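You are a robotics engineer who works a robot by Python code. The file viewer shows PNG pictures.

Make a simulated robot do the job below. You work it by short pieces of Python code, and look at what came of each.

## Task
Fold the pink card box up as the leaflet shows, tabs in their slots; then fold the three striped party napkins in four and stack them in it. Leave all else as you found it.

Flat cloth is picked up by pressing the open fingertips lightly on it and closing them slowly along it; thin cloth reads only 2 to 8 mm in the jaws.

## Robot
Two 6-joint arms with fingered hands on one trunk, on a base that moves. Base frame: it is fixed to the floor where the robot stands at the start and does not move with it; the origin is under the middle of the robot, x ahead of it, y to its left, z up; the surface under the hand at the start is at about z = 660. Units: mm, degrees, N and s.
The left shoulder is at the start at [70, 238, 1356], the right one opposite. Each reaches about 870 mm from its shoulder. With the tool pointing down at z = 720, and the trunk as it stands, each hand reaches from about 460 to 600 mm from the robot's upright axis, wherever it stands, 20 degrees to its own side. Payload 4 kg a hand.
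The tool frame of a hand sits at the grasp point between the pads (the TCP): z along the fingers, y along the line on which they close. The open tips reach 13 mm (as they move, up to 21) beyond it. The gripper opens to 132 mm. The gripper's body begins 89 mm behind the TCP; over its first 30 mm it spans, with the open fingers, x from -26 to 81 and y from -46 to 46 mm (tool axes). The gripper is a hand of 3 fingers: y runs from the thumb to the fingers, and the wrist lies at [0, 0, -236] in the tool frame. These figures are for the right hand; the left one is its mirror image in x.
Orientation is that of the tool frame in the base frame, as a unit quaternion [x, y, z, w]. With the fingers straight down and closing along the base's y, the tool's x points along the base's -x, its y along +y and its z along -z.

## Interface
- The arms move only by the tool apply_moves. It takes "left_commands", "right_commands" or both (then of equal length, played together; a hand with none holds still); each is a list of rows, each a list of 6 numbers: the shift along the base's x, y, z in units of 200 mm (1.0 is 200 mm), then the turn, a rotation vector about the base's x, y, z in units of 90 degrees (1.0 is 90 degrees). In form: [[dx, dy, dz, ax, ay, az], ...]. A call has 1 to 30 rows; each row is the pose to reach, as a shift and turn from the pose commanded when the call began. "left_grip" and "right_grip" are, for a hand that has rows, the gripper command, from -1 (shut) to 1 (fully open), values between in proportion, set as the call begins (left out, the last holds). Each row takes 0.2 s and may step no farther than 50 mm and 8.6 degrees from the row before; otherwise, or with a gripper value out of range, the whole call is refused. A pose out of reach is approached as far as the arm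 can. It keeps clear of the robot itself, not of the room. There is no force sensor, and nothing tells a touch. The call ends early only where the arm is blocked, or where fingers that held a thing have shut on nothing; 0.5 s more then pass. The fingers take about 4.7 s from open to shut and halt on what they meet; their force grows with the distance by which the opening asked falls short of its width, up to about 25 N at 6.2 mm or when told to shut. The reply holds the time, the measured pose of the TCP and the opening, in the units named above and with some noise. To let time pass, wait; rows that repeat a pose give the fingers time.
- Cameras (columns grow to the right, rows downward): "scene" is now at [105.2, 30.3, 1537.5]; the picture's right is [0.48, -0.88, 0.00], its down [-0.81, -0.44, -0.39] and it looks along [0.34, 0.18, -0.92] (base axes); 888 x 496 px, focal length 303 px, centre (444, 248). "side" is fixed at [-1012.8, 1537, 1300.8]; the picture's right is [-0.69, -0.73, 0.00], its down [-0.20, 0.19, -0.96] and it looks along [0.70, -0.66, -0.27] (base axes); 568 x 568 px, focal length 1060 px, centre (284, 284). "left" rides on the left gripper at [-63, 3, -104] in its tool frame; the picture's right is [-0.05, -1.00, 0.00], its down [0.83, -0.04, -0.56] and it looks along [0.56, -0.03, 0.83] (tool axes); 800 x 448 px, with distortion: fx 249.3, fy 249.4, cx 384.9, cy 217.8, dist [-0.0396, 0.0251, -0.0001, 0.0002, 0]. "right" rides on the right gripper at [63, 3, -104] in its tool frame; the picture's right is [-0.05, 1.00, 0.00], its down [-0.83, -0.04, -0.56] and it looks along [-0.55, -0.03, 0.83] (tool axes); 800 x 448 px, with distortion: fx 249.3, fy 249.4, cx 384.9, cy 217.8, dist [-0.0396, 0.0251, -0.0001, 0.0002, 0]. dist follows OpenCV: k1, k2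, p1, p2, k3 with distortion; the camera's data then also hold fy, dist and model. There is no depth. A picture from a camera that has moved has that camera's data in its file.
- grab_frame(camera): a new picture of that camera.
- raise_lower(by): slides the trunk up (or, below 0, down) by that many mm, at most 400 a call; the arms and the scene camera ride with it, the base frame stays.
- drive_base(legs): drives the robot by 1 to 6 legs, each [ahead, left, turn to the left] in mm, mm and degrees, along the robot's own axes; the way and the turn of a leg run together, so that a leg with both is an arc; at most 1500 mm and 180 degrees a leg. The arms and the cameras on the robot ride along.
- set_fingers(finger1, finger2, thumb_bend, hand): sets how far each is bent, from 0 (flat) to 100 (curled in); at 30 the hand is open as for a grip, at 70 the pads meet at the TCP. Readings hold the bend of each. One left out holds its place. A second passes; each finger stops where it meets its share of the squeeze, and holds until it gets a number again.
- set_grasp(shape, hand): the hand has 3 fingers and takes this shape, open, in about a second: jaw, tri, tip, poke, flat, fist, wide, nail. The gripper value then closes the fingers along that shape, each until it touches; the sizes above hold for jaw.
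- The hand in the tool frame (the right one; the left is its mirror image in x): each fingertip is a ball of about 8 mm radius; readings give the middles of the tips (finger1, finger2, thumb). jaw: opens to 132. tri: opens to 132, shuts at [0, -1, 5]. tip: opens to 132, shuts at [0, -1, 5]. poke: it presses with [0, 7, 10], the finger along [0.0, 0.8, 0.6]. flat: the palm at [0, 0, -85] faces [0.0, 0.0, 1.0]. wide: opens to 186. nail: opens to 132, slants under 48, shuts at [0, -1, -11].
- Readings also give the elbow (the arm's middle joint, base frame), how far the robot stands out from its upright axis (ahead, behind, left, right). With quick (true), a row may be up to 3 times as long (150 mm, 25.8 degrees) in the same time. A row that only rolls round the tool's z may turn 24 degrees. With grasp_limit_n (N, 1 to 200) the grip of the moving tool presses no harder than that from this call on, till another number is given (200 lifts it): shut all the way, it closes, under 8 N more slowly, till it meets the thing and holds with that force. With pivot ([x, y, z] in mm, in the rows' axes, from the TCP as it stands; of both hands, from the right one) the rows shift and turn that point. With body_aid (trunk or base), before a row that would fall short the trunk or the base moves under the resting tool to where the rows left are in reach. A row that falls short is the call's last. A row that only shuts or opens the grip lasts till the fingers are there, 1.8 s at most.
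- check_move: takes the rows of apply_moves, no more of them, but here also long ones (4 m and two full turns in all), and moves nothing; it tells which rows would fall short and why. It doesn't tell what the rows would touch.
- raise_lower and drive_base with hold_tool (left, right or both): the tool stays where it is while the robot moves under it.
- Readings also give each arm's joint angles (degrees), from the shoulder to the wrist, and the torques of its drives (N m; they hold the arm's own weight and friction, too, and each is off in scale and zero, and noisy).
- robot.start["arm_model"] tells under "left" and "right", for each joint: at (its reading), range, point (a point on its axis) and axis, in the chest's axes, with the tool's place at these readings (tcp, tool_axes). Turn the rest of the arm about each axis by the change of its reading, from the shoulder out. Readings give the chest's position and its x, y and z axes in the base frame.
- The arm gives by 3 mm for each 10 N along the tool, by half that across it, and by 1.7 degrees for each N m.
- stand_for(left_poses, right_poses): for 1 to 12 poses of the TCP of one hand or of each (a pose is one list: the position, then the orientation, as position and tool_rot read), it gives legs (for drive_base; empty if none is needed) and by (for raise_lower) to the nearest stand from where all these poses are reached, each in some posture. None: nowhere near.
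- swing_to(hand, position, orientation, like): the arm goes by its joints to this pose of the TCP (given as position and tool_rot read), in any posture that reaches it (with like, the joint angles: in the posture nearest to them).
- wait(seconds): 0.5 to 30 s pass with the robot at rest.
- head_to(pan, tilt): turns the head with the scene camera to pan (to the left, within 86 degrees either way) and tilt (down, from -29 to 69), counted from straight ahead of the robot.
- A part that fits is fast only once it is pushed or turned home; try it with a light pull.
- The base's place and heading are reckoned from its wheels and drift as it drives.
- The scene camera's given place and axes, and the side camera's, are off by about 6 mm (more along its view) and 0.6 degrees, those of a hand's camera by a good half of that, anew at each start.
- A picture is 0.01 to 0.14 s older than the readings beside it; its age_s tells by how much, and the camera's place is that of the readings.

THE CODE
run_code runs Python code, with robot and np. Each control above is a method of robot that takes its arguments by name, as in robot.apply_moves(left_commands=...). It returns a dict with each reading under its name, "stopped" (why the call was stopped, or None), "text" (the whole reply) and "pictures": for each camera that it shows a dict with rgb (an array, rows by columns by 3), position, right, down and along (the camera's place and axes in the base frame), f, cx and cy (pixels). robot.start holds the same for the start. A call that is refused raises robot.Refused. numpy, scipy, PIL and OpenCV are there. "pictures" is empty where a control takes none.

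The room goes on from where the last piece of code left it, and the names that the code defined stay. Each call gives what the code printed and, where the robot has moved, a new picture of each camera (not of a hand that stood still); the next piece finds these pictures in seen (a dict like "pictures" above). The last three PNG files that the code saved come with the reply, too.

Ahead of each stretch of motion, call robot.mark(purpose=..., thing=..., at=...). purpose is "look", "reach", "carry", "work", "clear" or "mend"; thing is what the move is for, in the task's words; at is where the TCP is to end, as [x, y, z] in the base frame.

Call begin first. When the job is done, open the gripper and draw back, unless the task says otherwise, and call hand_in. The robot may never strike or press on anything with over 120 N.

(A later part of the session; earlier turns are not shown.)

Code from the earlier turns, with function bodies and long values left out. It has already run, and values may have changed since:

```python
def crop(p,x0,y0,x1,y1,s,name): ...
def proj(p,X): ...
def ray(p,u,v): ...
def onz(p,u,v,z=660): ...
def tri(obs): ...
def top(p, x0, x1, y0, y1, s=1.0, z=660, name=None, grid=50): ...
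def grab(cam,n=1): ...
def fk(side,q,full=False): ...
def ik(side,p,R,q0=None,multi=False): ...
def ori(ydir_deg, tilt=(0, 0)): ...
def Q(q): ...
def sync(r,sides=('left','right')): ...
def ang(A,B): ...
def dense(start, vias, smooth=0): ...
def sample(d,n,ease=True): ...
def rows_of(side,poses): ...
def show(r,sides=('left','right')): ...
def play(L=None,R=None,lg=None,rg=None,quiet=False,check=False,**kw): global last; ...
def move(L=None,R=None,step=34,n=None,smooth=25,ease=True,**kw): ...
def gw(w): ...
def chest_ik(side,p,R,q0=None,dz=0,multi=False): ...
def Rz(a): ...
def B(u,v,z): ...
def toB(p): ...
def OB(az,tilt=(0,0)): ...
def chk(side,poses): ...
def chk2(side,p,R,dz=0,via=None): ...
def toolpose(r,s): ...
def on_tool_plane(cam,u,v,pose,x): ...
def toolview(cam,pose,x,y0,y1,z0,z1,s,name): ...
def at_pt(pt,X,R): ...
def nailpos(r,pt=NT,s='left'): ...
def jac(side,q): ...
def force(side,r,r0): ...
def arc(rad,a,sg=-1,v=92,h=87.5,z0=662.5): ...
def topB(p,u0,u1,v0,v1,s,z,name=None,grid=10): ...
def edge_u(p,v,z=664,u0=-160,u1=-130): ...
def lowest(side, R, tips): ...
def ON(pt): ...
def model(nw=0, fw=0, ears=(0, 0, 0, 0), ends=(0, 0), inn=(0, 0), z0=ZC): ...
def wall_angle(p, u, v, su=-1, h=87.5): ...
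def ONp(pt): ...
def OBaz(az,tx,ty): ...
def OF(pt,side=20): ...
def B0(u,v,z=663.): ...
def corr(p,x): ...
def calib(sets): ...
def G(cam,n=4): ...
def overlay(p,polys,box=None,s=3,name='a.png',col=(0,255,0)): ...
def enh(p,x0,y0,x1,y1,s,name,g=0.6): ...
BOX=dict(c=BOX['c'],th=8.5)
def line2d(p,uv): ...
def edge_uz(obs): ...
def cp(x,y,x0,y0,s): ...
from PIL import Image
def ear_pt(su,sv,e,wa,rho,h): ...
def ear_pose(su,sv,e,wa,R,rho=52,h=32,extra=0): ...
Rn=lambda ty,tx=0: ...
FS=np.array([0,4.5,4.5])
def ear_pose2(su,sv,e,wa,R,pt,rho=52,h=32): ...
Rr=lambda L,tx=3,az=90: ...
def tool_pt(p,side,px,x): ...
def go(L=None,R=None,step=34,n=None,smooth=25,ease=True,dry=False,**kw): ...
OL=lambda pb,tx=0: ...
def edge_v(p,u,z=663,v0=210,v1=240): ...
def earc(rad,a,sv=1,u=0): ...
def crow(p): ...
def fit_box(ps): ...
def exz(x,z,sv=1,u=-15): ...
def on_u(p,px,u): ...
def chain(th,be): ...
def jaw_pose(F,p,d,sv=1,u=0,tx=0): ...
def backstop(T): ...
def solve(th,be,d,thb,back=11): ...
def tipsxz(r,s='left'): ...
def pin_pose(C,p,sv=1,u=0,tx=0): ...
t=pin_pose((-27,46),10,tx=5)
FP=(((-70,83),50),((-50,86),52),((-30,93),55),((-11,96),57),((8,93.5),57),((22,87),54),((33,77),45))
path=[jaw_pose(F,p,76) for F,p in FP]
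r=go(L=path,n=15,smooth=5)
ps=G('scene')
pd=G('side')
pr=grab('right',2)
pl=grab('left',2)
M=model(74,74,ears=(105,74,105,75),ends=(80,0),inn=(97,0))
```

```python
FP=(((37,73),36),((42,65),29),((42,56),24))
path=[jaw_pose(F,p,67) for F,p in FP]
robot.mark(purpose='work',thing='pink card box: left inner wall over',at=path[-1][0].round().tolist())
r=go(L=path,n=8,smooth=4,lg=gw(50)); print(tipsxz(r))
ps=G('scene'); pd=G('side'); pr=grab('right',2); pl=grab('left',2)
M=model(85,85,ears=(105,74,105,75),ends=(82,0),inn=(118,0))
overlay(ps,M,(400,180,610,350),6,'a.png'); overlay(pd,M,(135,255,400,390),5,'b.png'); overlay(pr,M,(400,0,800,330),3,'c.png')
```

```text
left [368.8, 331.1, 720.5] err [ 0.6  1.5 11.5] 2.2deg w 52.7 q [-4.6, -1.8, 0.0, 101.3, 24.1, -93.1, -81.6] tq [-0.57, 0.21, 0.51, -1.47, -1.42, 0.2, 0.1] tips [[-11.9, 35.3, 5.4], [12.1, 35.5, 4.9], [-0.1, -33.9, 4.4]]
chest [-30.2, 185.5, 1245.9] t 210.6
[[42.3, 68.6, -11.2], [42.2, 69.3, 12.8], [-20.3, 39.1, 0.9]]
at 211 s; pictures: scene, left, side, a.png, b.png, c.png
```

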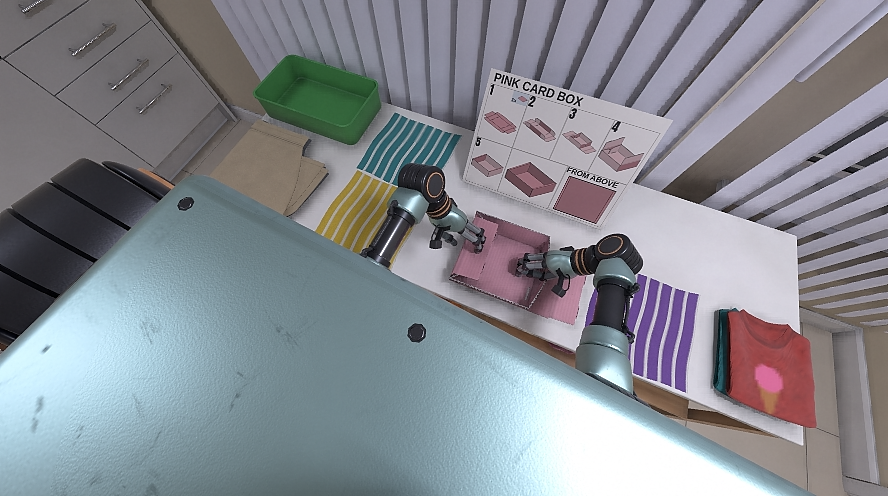

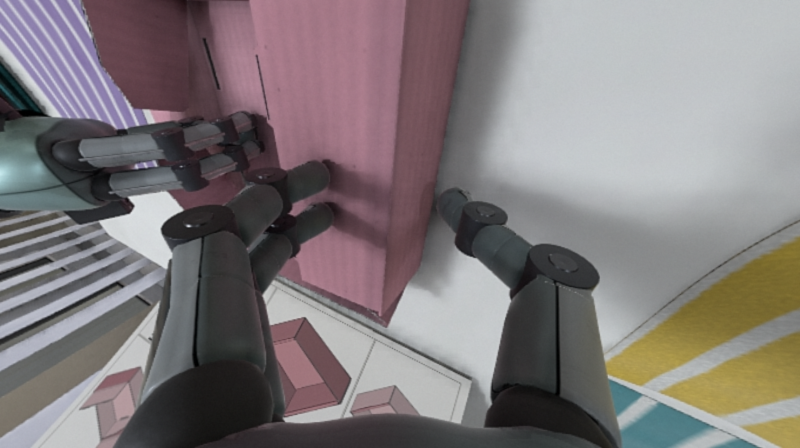

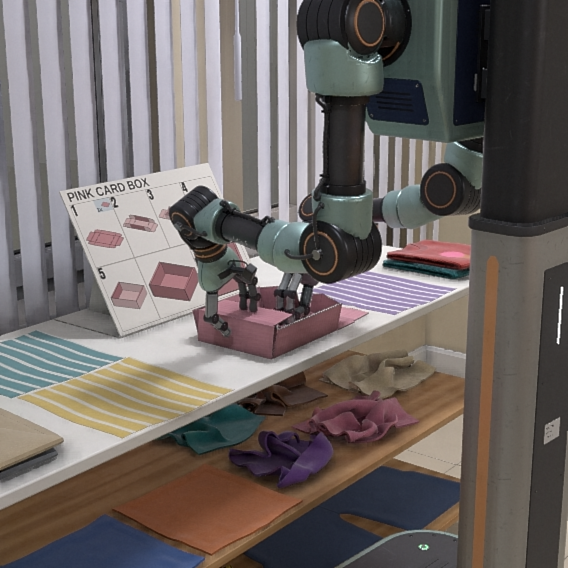

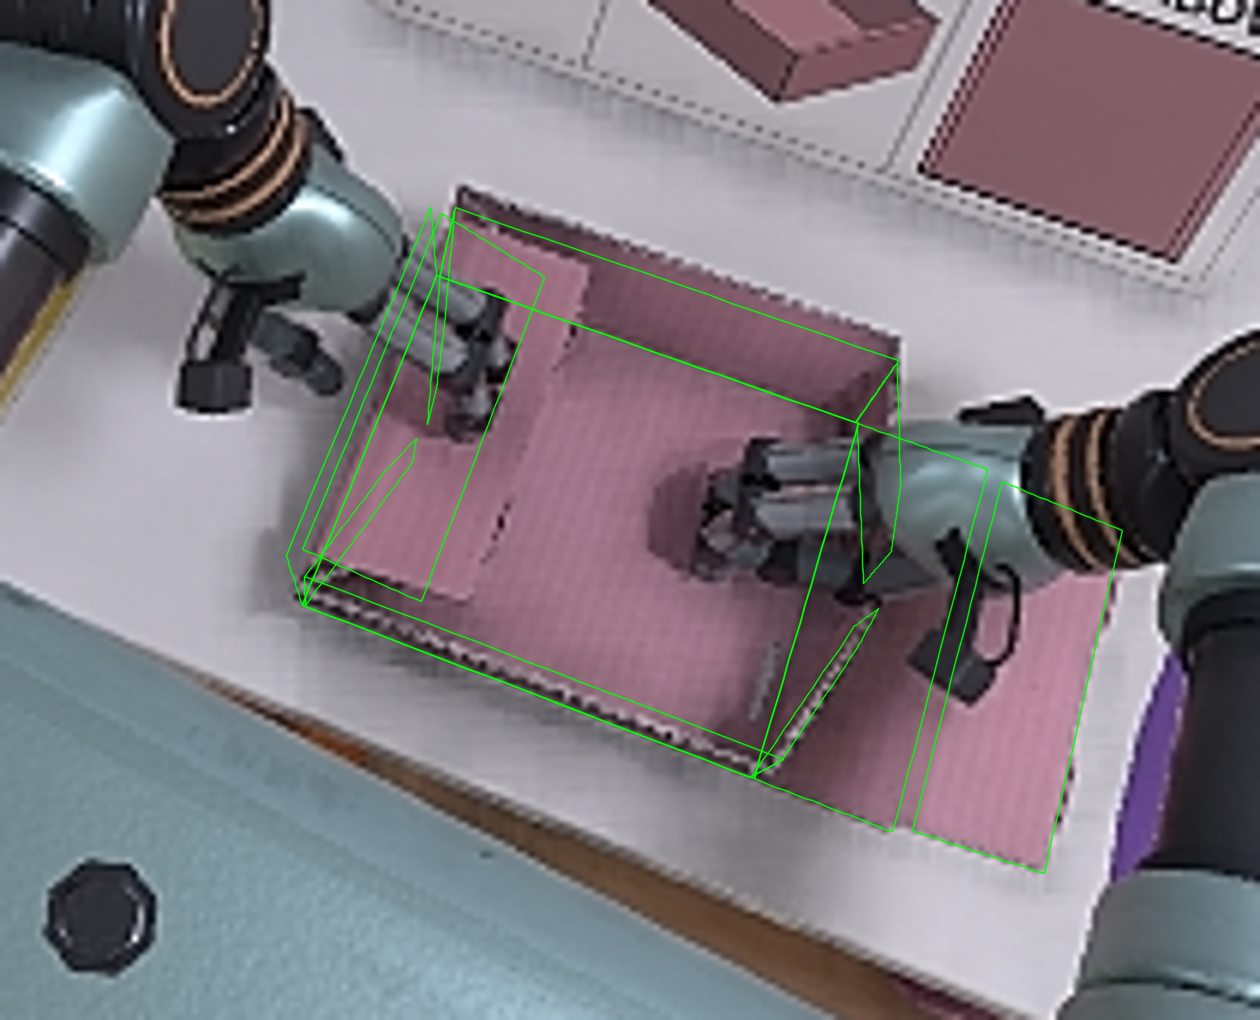

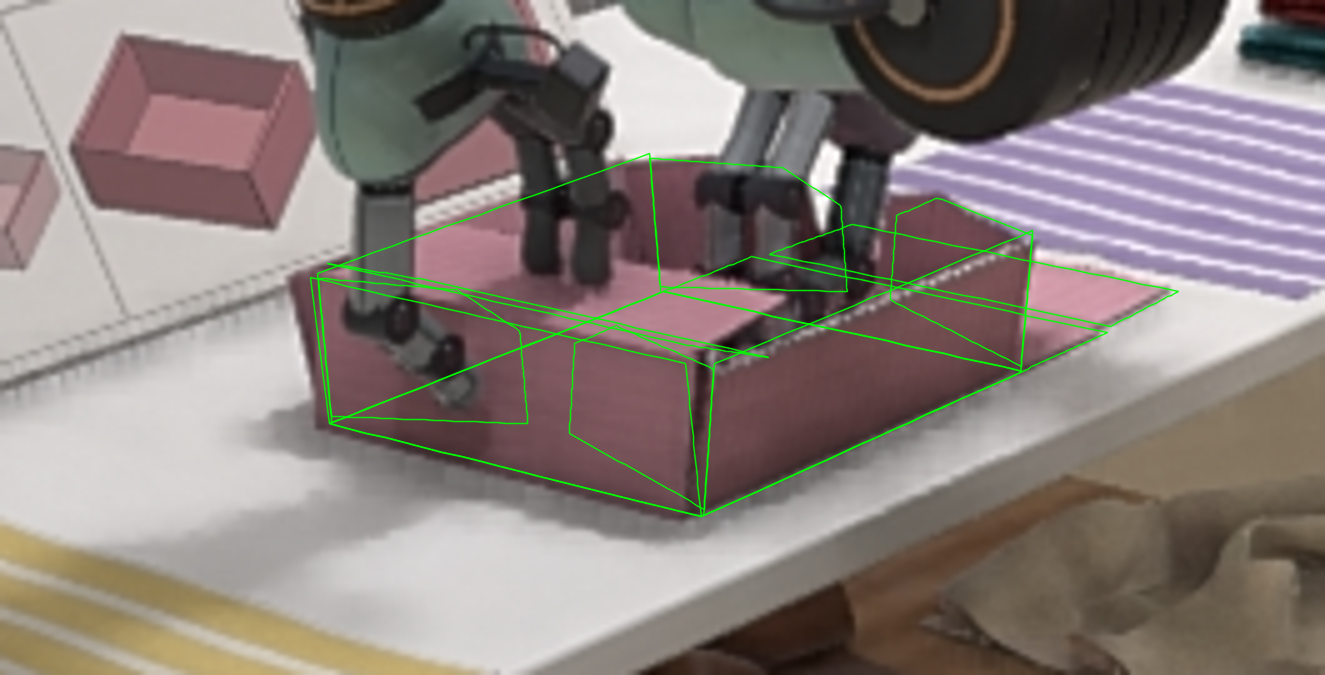

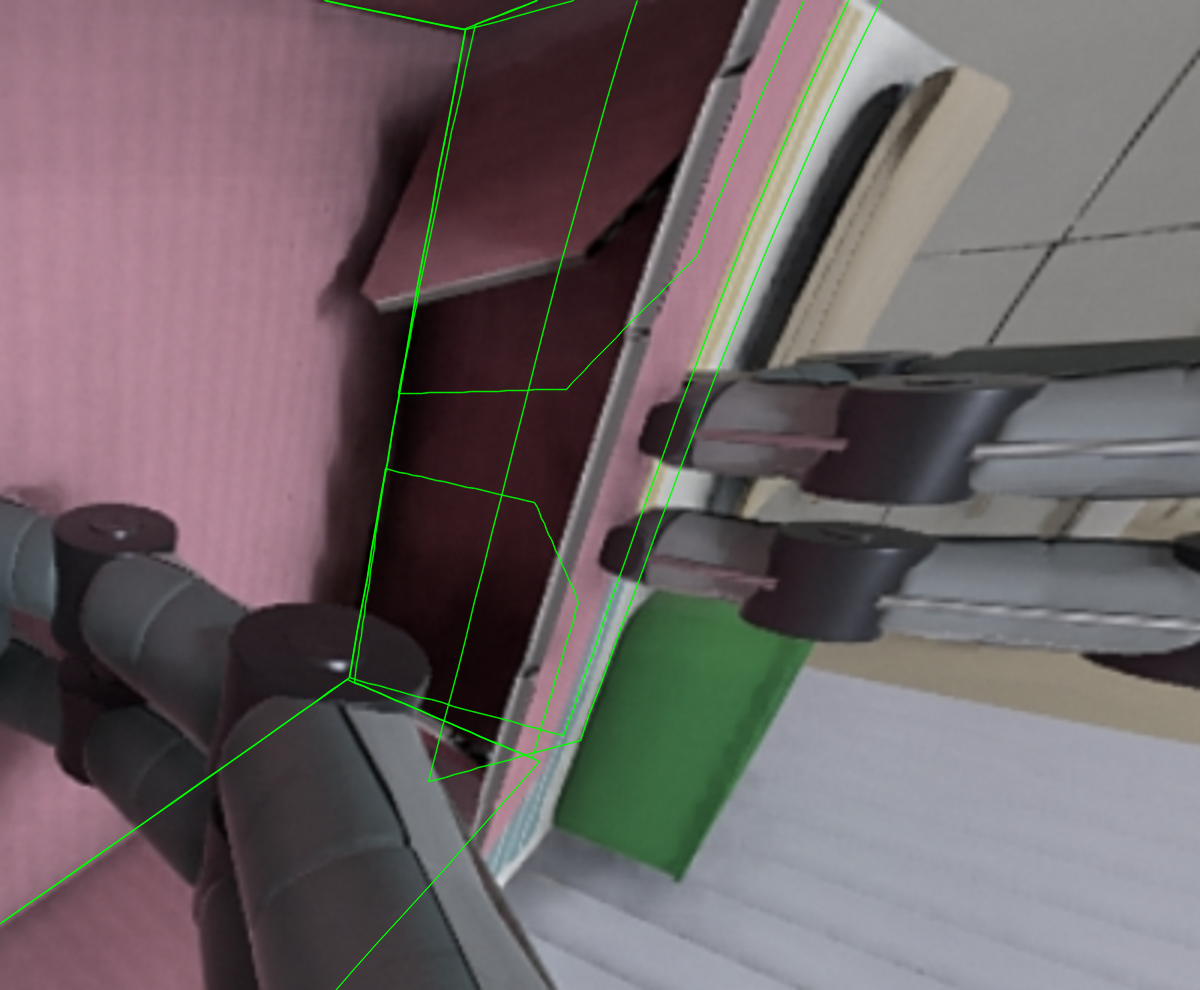

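```python
RW=OB(0,(0,-46))
wr=[at_pt(FS,B(2,-60,715),Rr(41,6)),at_pt(FS,B(0,-52,762),Rr(45,3,72)),(B(0,-30,760),RW)]
tl=jaw_pose((42,63),25,67)
go(L=[tl],R=wr,n=16,smooth=12,dry=True)
for v,z,L in ((-22,705,46),(-22,705,44),(-30,705,42)):
    R=OB(0,(0,-L)); print(chk2('right',B(0,v,z),R,via=(B(0,-30,760),OB(30,(0,-47)))))
robot.mark(purpose='mend',thing='pink card box: ease off the left inner wall',at=tl[0].round().tolist())
r=go(L=[tl],n=2,smooth=0)
robot.mark(purpose='mend',thing='pink card box: span both long walls',at=wr[-1][0].round().tolist())
r=go(R=wr,n=16,smooth=12)
r=robot.set_fingers(finger1=0,finger2=0,thumb_bend=0,hand='right'); last=r; show(r); print(r['right_bend'])
ps=G('scene'); pd=G('side')
M=model(79,72,ears=(130,74,140,75),ends=(94,0),inn=(89,0))
overlay(ps,M,(400,180,610,350),6,'a.png'); overlay(pd,M,(135,255,400,390),5,'b.png')
```

```text
Traceback (most recent call last):
  File "code108", line 5, in <module>
    go(L=[tl],R=wr,n=16,smooth=12,dry=True)
    ~~^^^^^^^^^^^^^^^^^^^^^^^^^^^^^^^^^^^^^
  File "code76", line 11, in go
    if 'short' in t: raise RuntimeError('not moved: '+t.split('\n')[0])
                     ^^^^^^^^^^^^^^^^^^^^^^^^^^^^^^^^^^^^^^^^^^^^^^^^^^
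RuntimeError: not moved: right hand would fall short: row 12, 13, 14, 15, 16 (row 12: the arm would meet the robot's body; short by 3.0 mm and 7.0 degrees; the last pose is in reach with the trunk moved by 100.0 mm; with body_aid the robot looks for a place from which the rows are in reach)
at 211 s; pictures: scene, side
```

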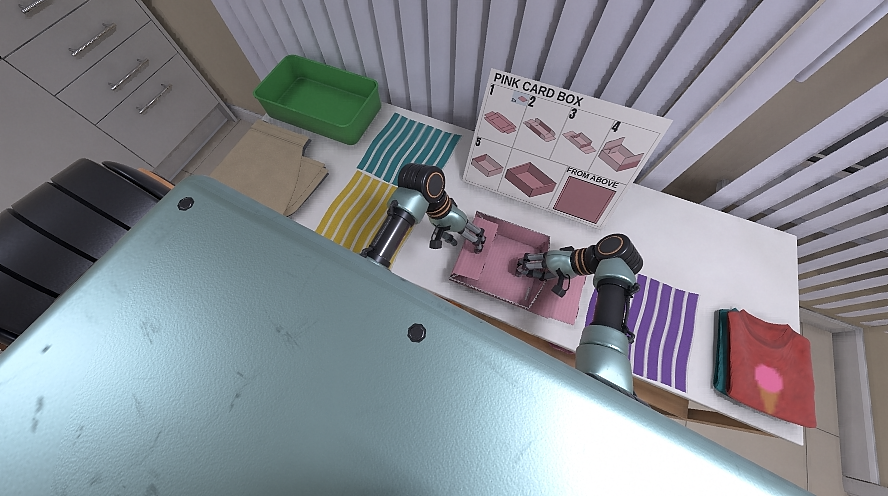

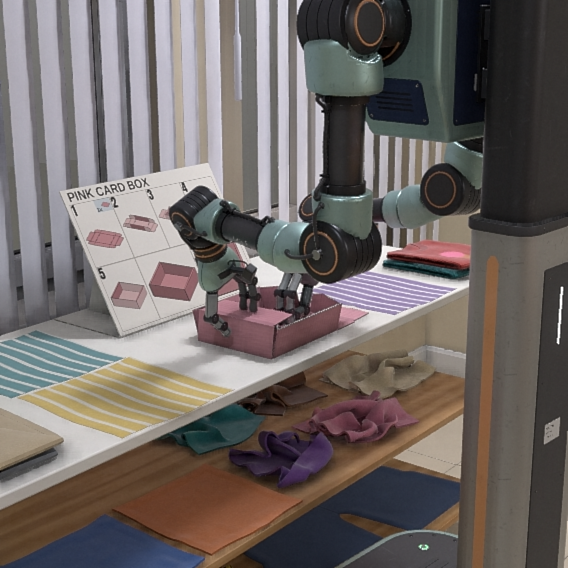

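```python
for v,z,L in ((-45,755,46),(-55,755,44),(-45,705,44),(-55,705,41),(-35,705,47)):
    R=OB(0,(0,-L)); print(v,z,L,chk2('right',B(0,v,z),R,via=(B(0,-58,758),OB(30,(0,-47)))))
```

```text
-45 755 46 0 [  4.  -9.   0.  88.  37. -96.  -2.] OK
-55 755 44 0 [  4.  -9.   0.  89.  35. -97.  -2.] OK
-45 705 44 0 [  5.  -9.   0.  79.  35. -89.  -7.] OK
-55 705 41 0 [  5.  -9.   0.  81.  32. -90.  -6.] OK
-35 705 47 0 [  6.  -9.   0.  77.  38. -88.  -8.] OK
at 211 s; pictures: scene, side
```

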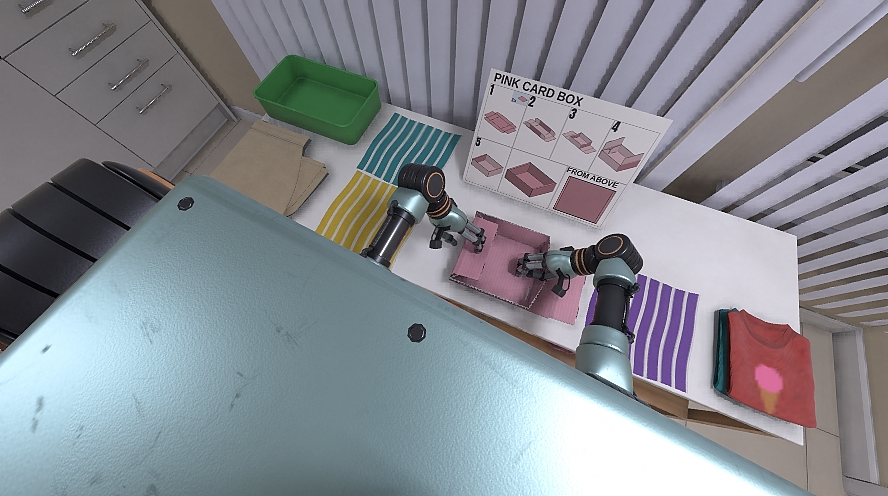

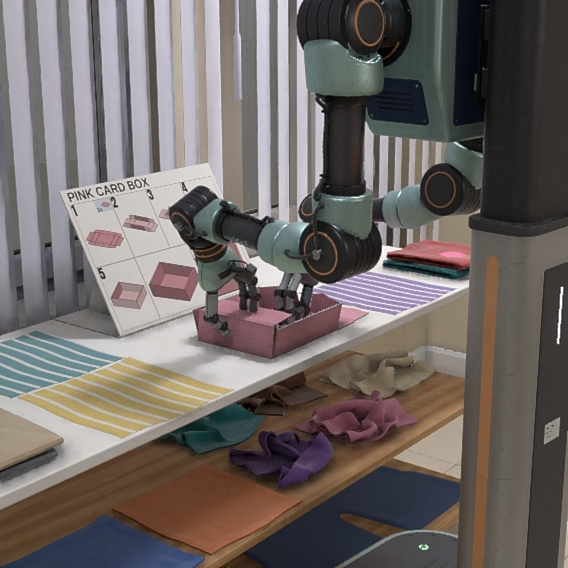

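```python
RW=OB(0,(0,-47))
wr=[at_pt(FS,B(2,-60,715),Rr(41,6)),at_pt(FS,B(0,-55,757),Rr(45,3,72)),(B(0,-46,748),RW)]
go(R=wr,n=16,smooth=12,dry=True)
robot.mark(purpose='mend',thing='pink card box: ease off the left inner wall',at=tl[0].round().tolist())
r=go(L=[tl],n=2,smooth=0)
robot.mark(purpose='mend',thing='pink card box: span both long walls',at=wr[-1][0].round().tolist())
r=go(R=wr,n=16,smooth=12)
r=robot.set_fingers(finger1=0,finger2=0,thumb_bend=0,hand='right'); last=r; show(r); print(r['right_bend'])
ps=G('scene'); pd=G('side')
M=model(79,72,ears=(130,74,140,75),ends=(94,0),inn=(89,0))
overlay(ps,M,(400,180,610,350),6,'a.png'); overlay(pd,M,(135,255,400,390),5,'b.png')
```

```text
in reach, 16 rows
left [368.9, 329.5, 722.2] err [0.6 0.  6.8] 1.6deg w 48.9 q [-4.7, -1.7, 0.0, 101.7, 24.7, -93.2, -81.2] tq [2.32, 0.68, 0.47, 1.2, -1.1, 0.13, 0.07] tips [[-11.8, 33.3, 5.5], [11.1, 33.2, 6.4], [-0.1, -33.9, 4.4]]
chest [-29.2, 184.9, 1245.7] t 211.5
right [390.2, 192.9, 748.0] err [-0.7  0.3  0. ] 0.3deg w 0.0 q [3.5, -8.6, 0.0, 88.0, 38.1, -95.5, -3.2] tq [7.2, -2.36, 0.13, 5.9, 0.72, 0.01, -0.04] tips [[12.4, 3.5, 4.1], [-11.7, 4.7, 4.4], [0.4, -3.0, 2.1]]
chest [-26.4, 185.3, 1245.7] t 215.9
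left [370.3, 329.4, 721.6] err [ 2.  -0.1  6.2] 1.5deg w 49.7 q [-4.8, -1.8, 0.0, 101.9, 24.5, -93.2, -81.2] tq [2.85, 1.98, 0.44, 0.92, -1.1, 0.24, 0.09] tips [[-12.7, 33.2, 4.7], [12.1, 32.9, 4.6], [-0.1, -33.9, 4.4]]
right [390.2, 192.8, 747.9] err [-0.7  0.2 -0.1] 0.3deg w 122.6 q [3.5, -8.5, 0.0, 88.0, 38.1, -95.5, -3.2] tq [7.14, -2.88, 0.18, 5.83, 0.7, -0.02, -0.05] tips [[12.9, 61.5, 8.5], [-12.3, 61.1, 8.7], [0.1, -76.0, 0.8]]
chest [-26.4, 185.4, 1245.7] t 217.2
[37.0, 37.0, 37.0]
at 217 s; pictures: scene, right, side, a.png, b.png
```

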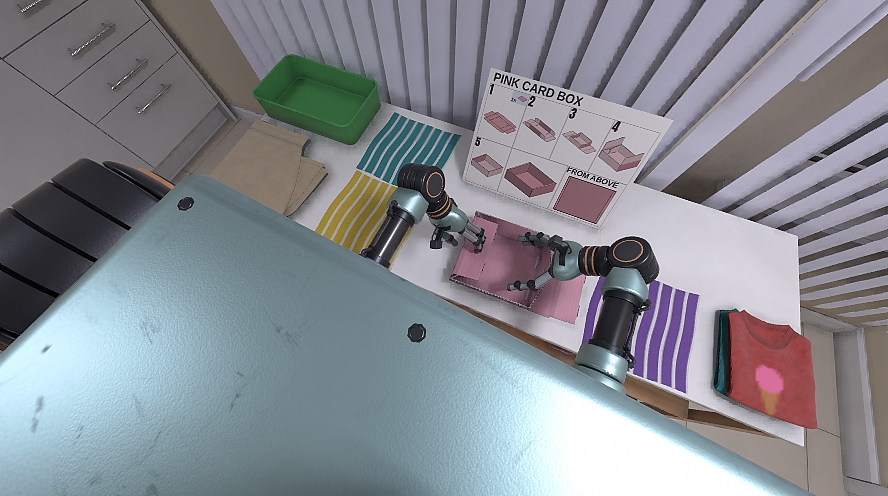

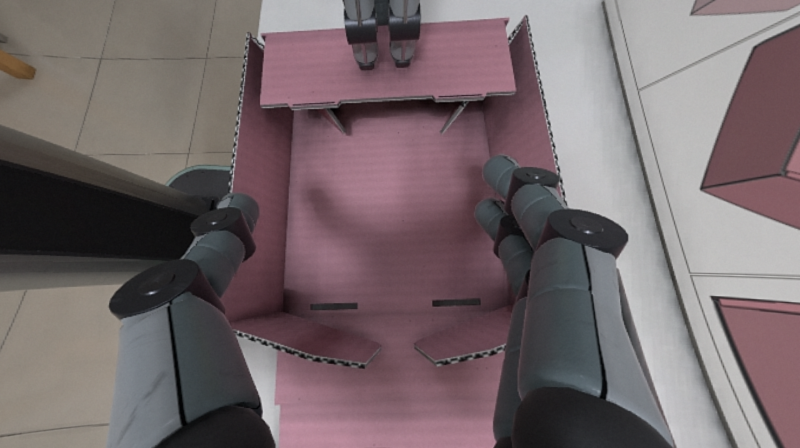

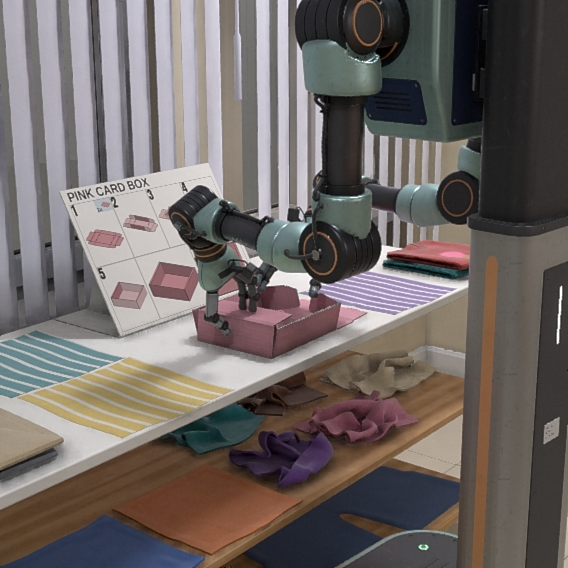

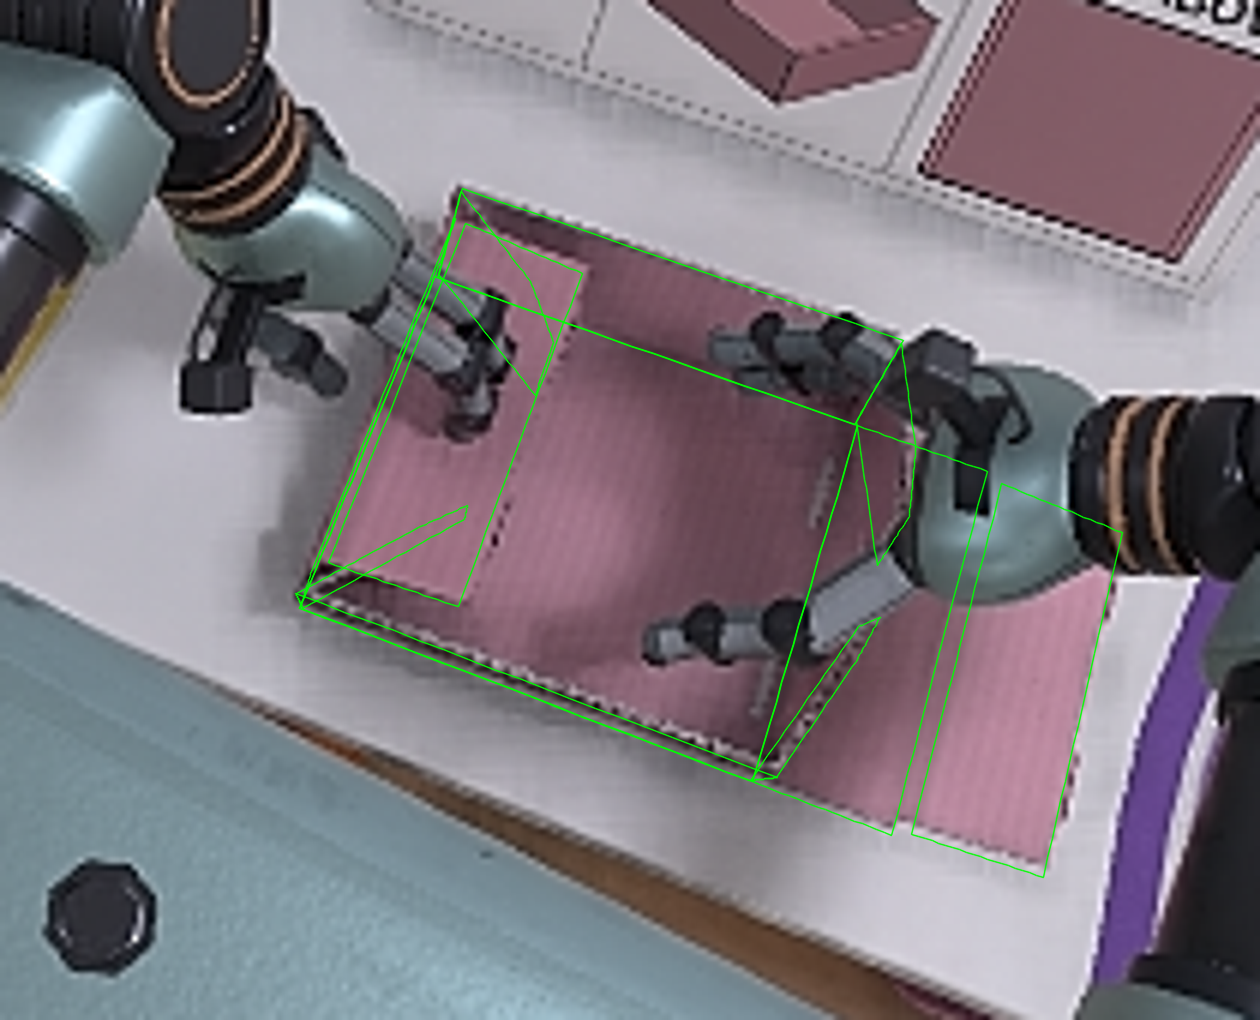

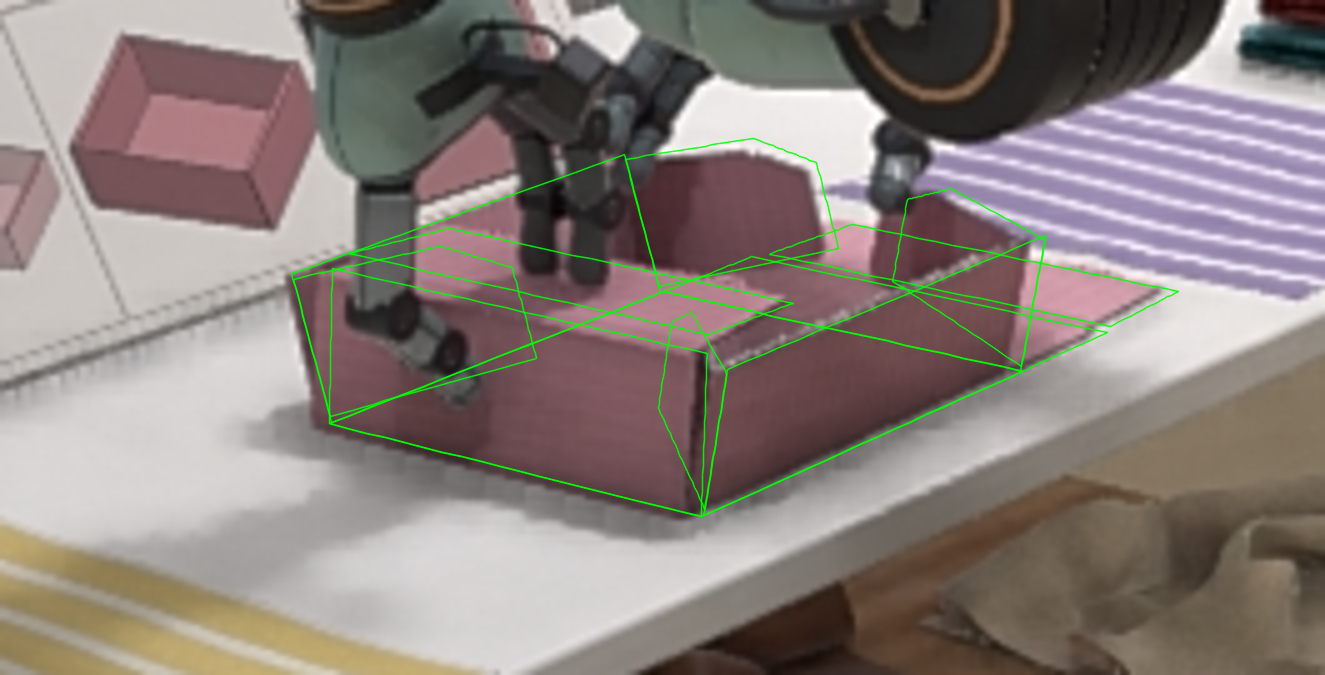

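```python
g=robot.grab_frame(camera='right'); print(g['text'][:600])
if 'right_fingertips' not in g:
    g=robot.wait(seconds=0.5); last=g
print(g['right_fingertips'],g['right_bend'],g['right_width'])
pr=grab('right',3)
BOX['th']=10.1; BOX['c']=B(2,0.5,0)[:2]
M=model(79,73,ears=(135,74,140,75),ends=(94,0),inn=(89,0))
overlay(pr,M,None,1.6,'a.png')
```

```text
taken
[[12.0, 89.3, -4.9], [-11.5, 89.8, -3.8], [-0.1, -88.2, -2.9]] [15.0, 15.0, 30.0] 163.4
at 218 s; pictures: scene, right, side, a.png
```

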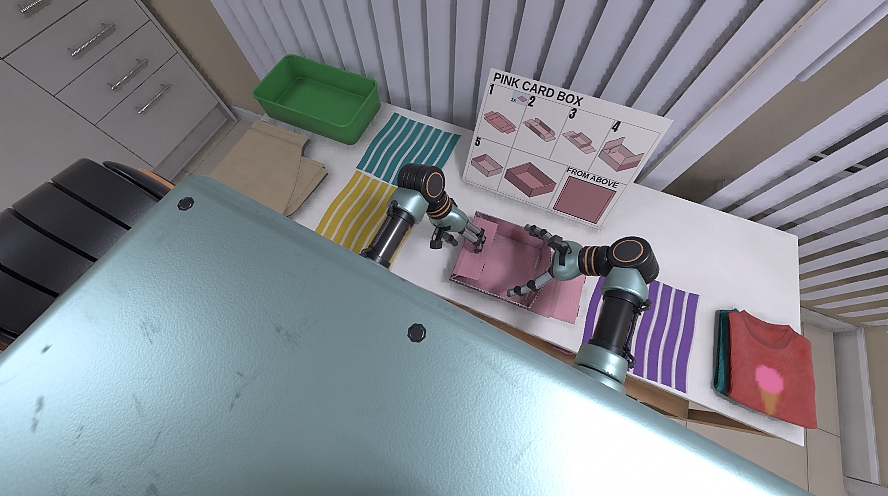

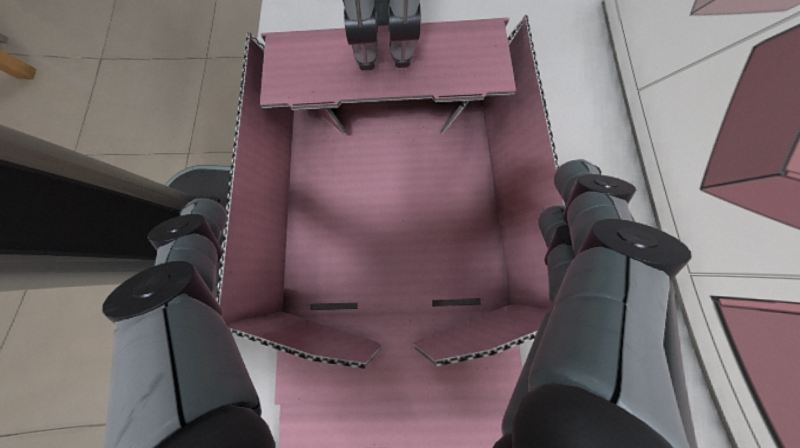

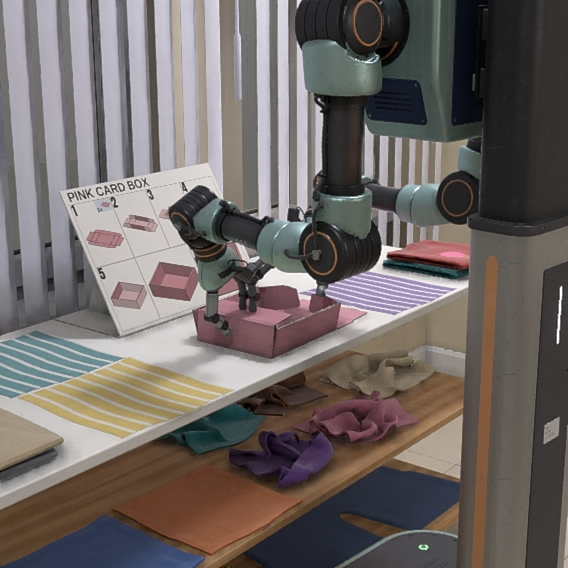

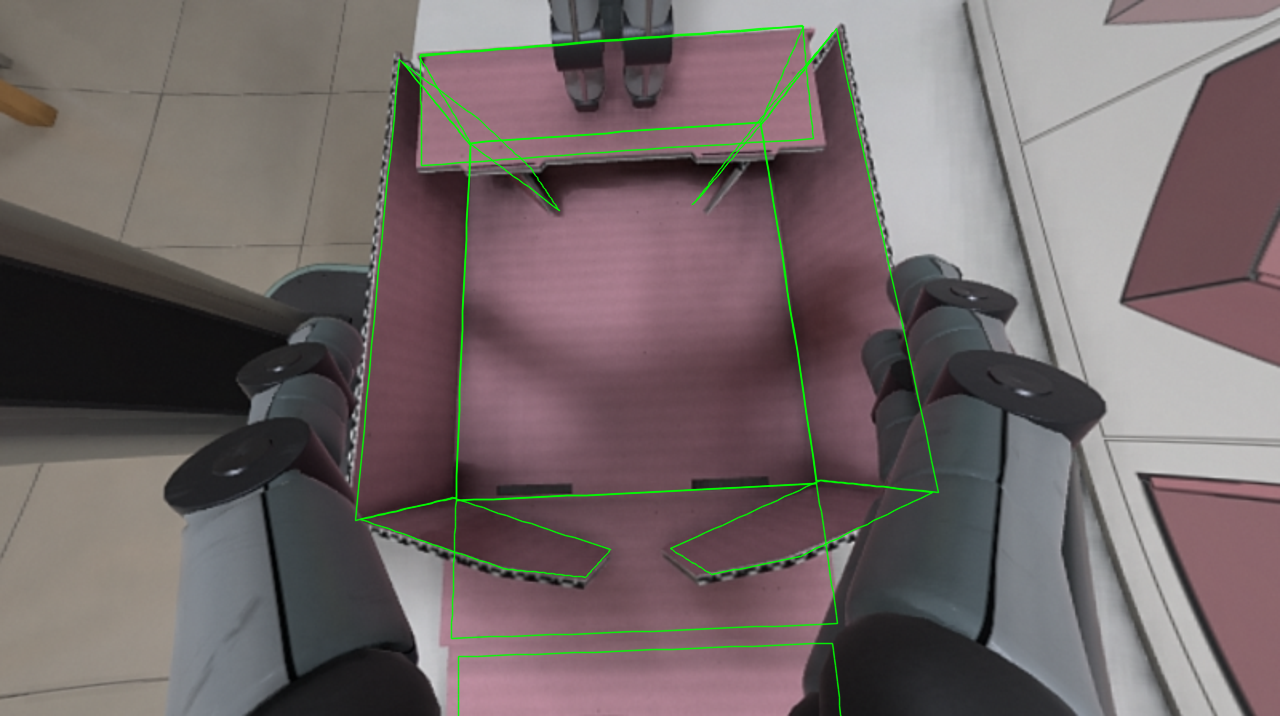

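```python
r=robot.set_grasp(shape='wide',hand='right'); last=r; print(r['right_fingertips'],r['right_bend'],r['right_width'])
pr=grab('right',3)
def on_zB(p,px,z):
    o=toB(p['position']); d=Rz(-BOX['th'])@ray(p,*px); return (o+(z-o[2])/d[2]*d).round(1)
for px in ((236,150),(549,140)): print(on_zB(pr,px,719))
for nm,px,x in (('x',(0,0),0),): pass
P,R=toolpose(r,'right'); print([toB(P+R@t).round(1).tolist() for t in r['right_fingertips']])
```

```text
[[12.0, 101.4, -11.0], [-12.7, 102.0, -13.3], [-0.4, -102.7, -15.2]] [2.0, 2.0, 0.0] 185.8
[-100.1    7.5  719. ]
[1.035e+02 4.000e-01 7.190e+02]
[[98.0, -47.2, 764.3], [98.4, -65.9, 747.9], [-106.2, -56.1, 757.9]]
at 219 s; pictures: scene, right, side
```

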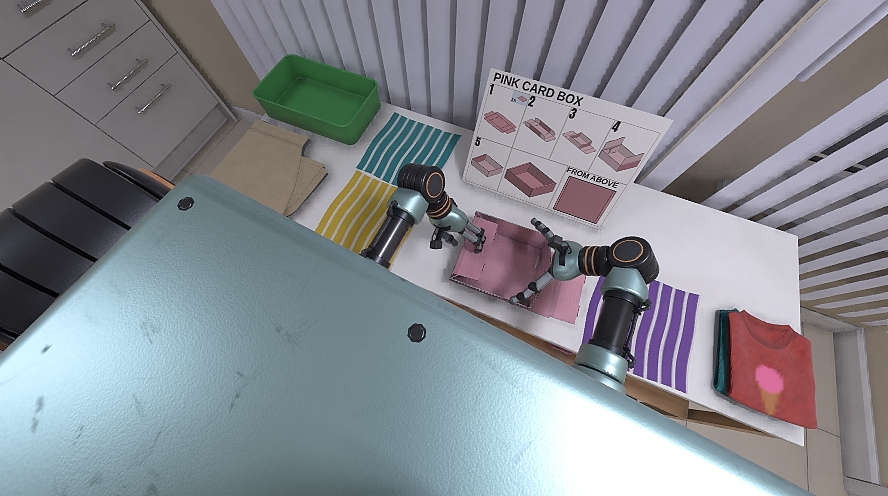

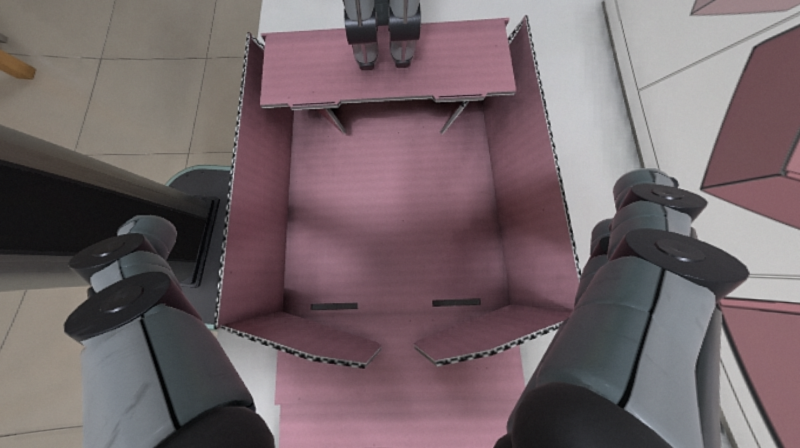

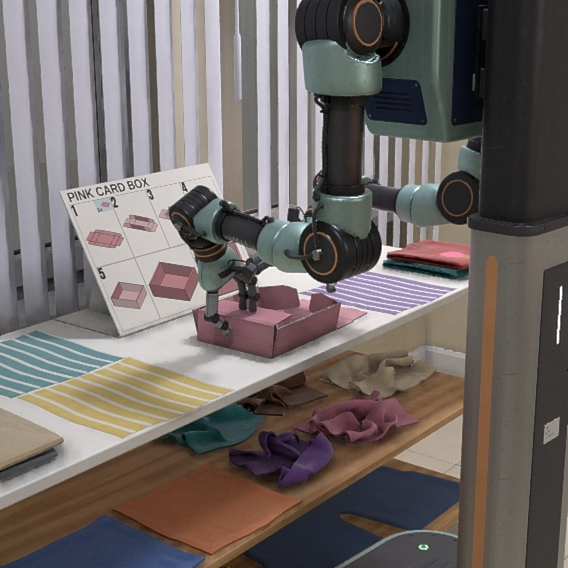

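```python
import inspect
ps=G('scene',4); pd=G('side',4); pr=G('right',3); pl=G('left',3)
crop(ps,380,150,640,370,4,'a.png'); crop(pd,120,230,420,400,4,'b.png')
Image.fromarray(np.vstack([pr['rgb'],pl['rgb']])).resize((1200,1344),Image.BICUBIC).save('c.png')
print(last.keys())
show(last)
```

```text
dict_keys(['stopped', 'text', 'clock', 'left_position', 'left_tool_rot', 'left_width', 'left_shape', 'left_bend', 'left_fingertips', 'left_joint angles', 'left_joint torques', 'left_elbow', 'right_position', 'right_tool_rot', 'right_width', 'right_shape', 'right_bend', 'right_fingertips', 'right_joint angles', 'right_joint torques', 'right_elbow', 'trunk travel left (down, up)', 'robot x, y, heading', 'stands out', 'chest position', 'chest axes', 'head pan, tilt', 'pictures'])
left [370.3, 329.3, 721.4] err [ 2.  -0.2  6. ] 1.6deg w 50.2 q [-4.9, -1.8, 0.0, 101.9, 24.4, -93.1, -81.2] tq [2.54, 1.53, 0.53, 1.02, -1.21, 0.3, 0.04] tips [[-12.7, 33.2, 4.7], [12.1, 32.9, 4.6], [-0.1, -33.9, 4.4]]
right [390.1, 192.8, 747.9] err [-0.8  0.2 -0.1] 0.3deg w 185.8 q [3.5, -8.5, 0.0, 88.0, 38.1, -95.5, -3.2] tq [7.04, -2.95, -0.2, 5.73, 0.68, -0.05, -0.03] tips [[12.0, 101.4, -11.0], [-12.7, 102.0, -13.3], [-0.4, -102.7, -15.2]]
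chest [-26.4, 185.3, 1245.7] t 218.6
at 219 s; pictures: a.png, b.png, c.png
```

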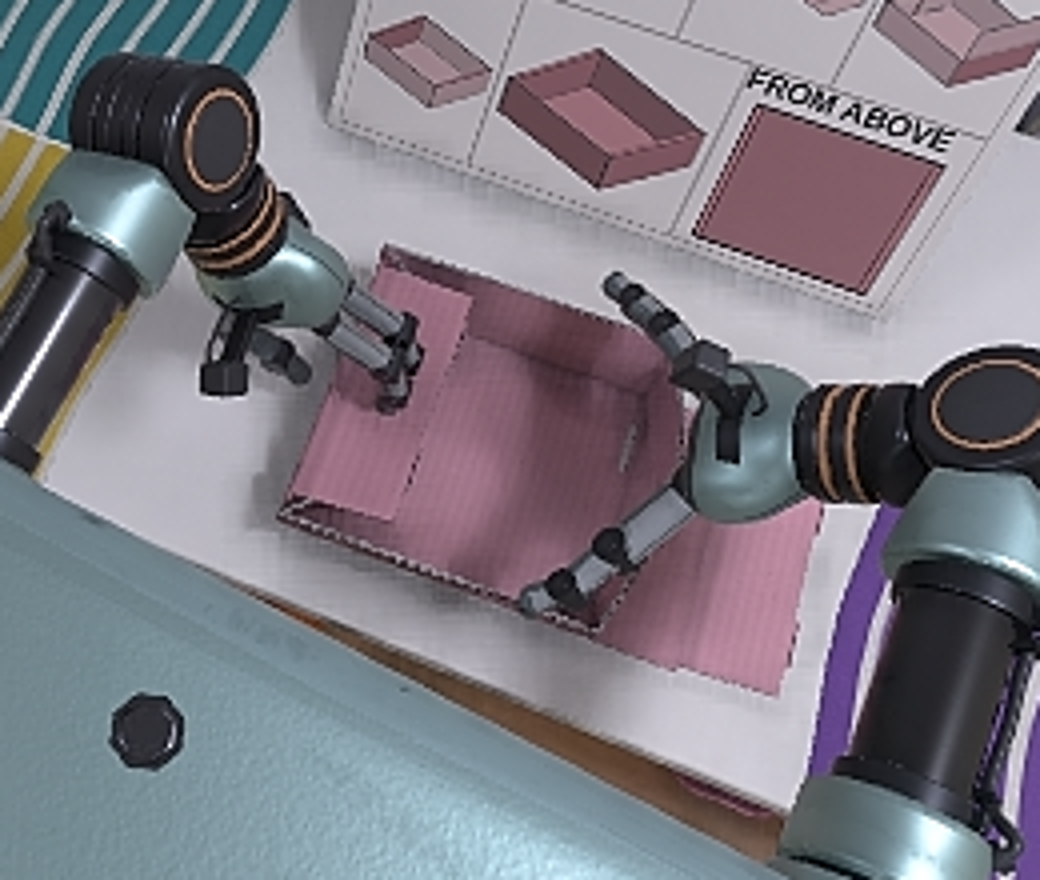

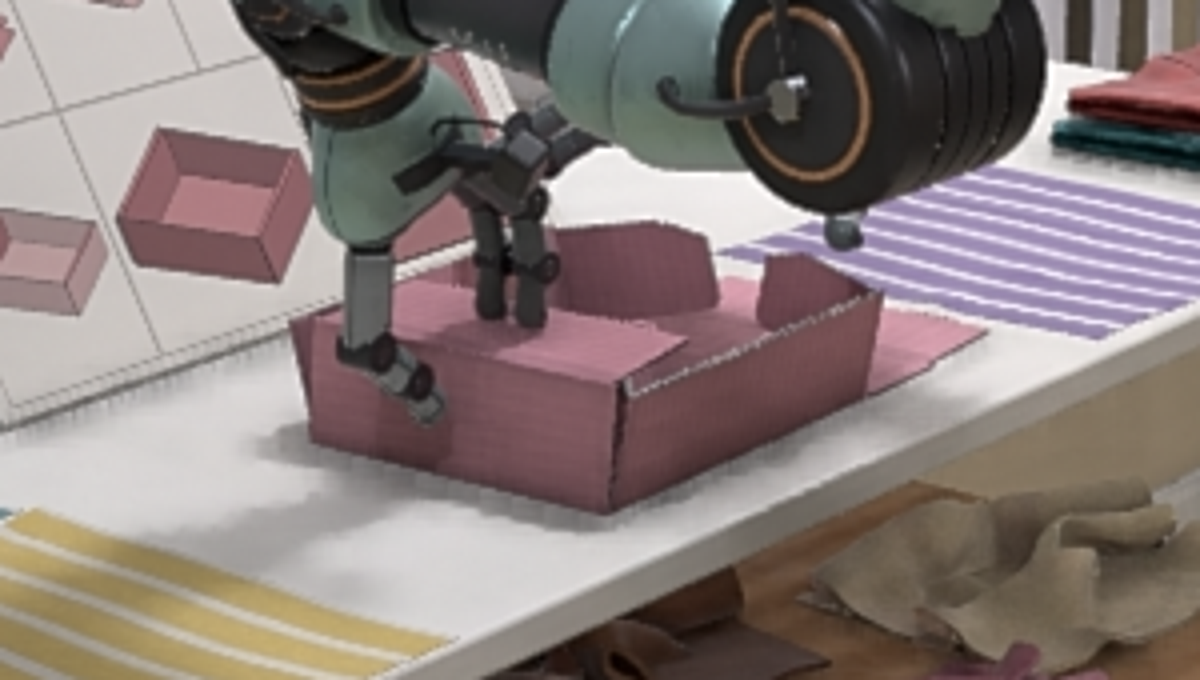

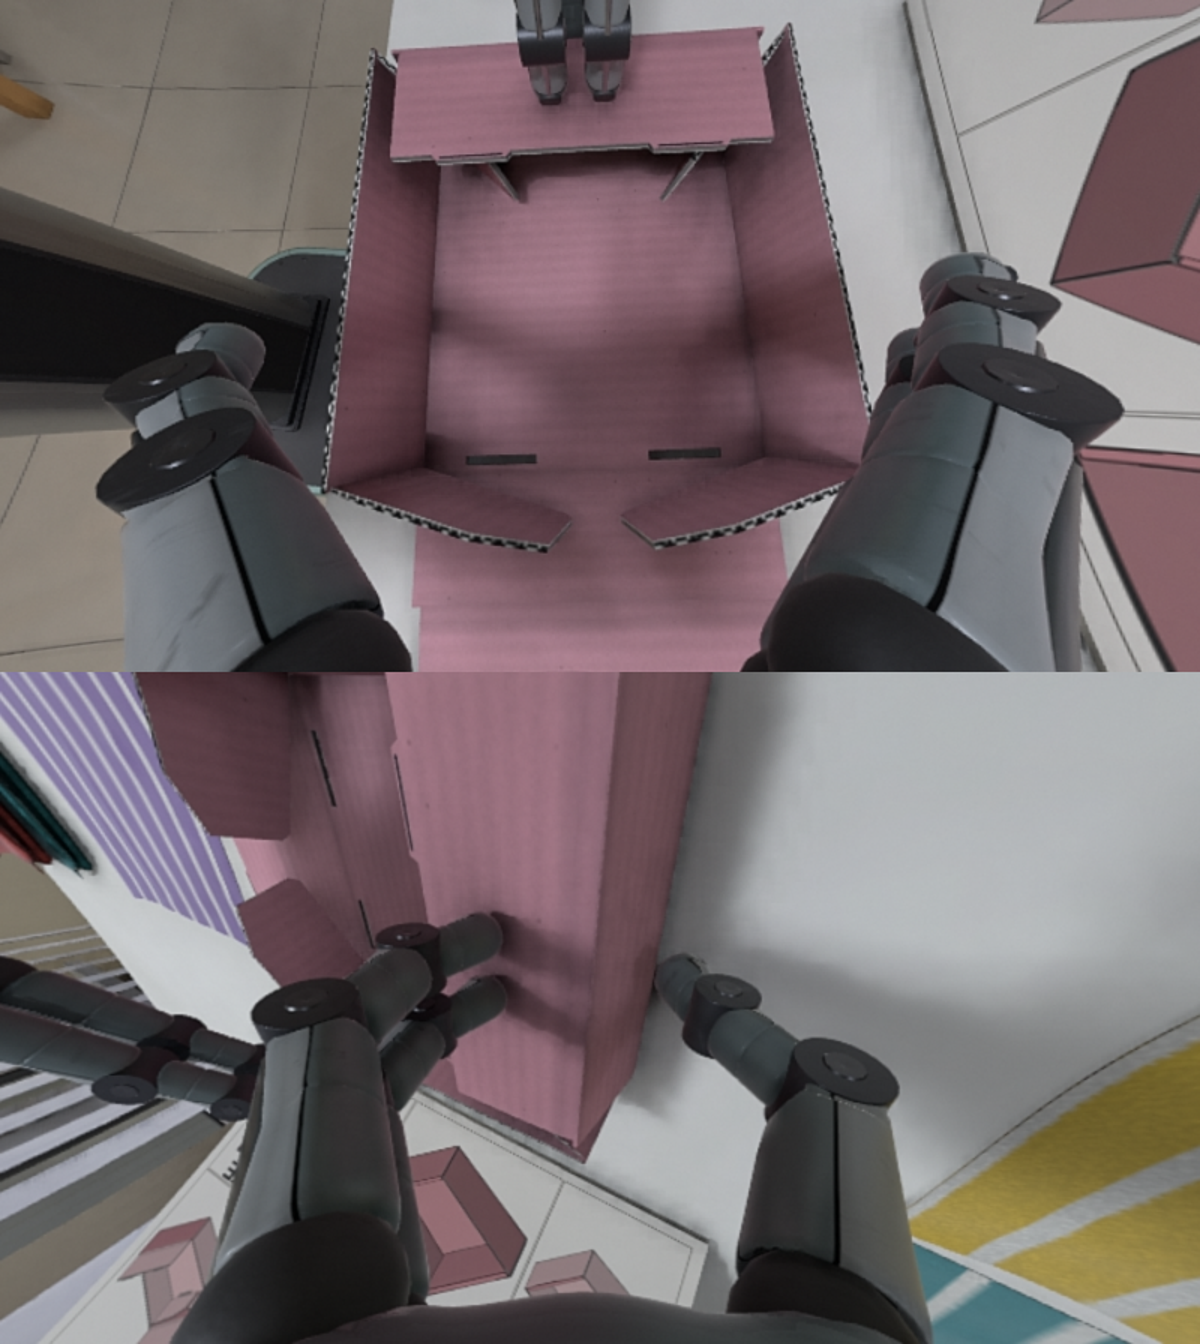

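```python
print(last['right_bend'],last['left_bend'],last['right_shape'])
print(last['text'])
overlay(pr,model(79,73,ears=(135,75,140,75),ends=(94,0),inn=(89,0)),None,1.6,'a.png')
print(robot.start.keys())
```

```text
[2.0, 2.0, 0.0] [55.0, 55.0, 55.0] wide
clock: 218.6
left_position: [370.3, 329.3, 721.4]
left_tool_rot: [0.97, 0.082, 0.023, 0.228]
left_width: 50.2
left_shape: jaw
left_bend: [55.0, 55.0, 55.0]
left_fingertips: [[-12.7, 33.2, 4.7], [12.1, 32.9, 4.6], [-0.1, -33.9, 4.4]]
left_joint angles: [-4.9, -1.8, 0.0, 101.9, 24.4, -93.1, -81.2]
left_joint torques: [2.54, 1.53, 0.53, 1.02, -1.21, 0.3, 0.04]
left_elbow: [35.0, 416.0, 924.0]
right_position: [390.1, 192.8, 747.9]
right_tool_rot: [0.594, 0.7, 0.257, -0.302]
right_width: 185.8
right_shape: wide
right_bend: [2.0, 2.0, 0.0]
right_fingertips: [[12.0, 101.4, -11.0], [-12.7, 102.0, -13.3], [-0.4, -102.7, -15.2]]
right_joint angles: [3.5, -8.5, 0.0, 88.0, 38.1, -95.5, -3.2]
right_joint torques: [7.04, -2.95, -0.2, 5.73, 0.68, -0.05, -0.03]
right_elbow: [102.0, 1.0, 932.0]
trunk travel left (down, up): [-691.0, 249.0]
robot x, y, heading: [-25.2, 184.9, 2.8]
stands out: [530.0, 240.0, 290.0, 300.0]
chest position: [-26.4, 185.3, 1245.7]
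chest axes: [[0.9988, 0.0493, 0.0001], [-0.0493, 0.9988, 0.0001], [-0.0001, -0.0001, 1.0]]
head pan, tilt: [28.5, 67.2]
dict_keys(['stopped', 'text', 'clock', 'left_position', 'left_tool_rot', 'left_width', 'left_shape', 'left_bend', 'left_fingertips', 'left_joint angles', 'left_joint torques', 'left_elbow', 'right_position', 'right_tool_rot', 'right_width', 'right_shape', 'right_bend', 'right_fingertips', 'right_joint angles', 'right_joint torques', 'right_elbow', 'trunk travel left (down, up)', 'robot x, y, heading', 'stands out', 'chest position', 'chest axes', 'head pan, tilt', 'pictures', 'arm_model'])
at 219 s; pictures: a.png
```

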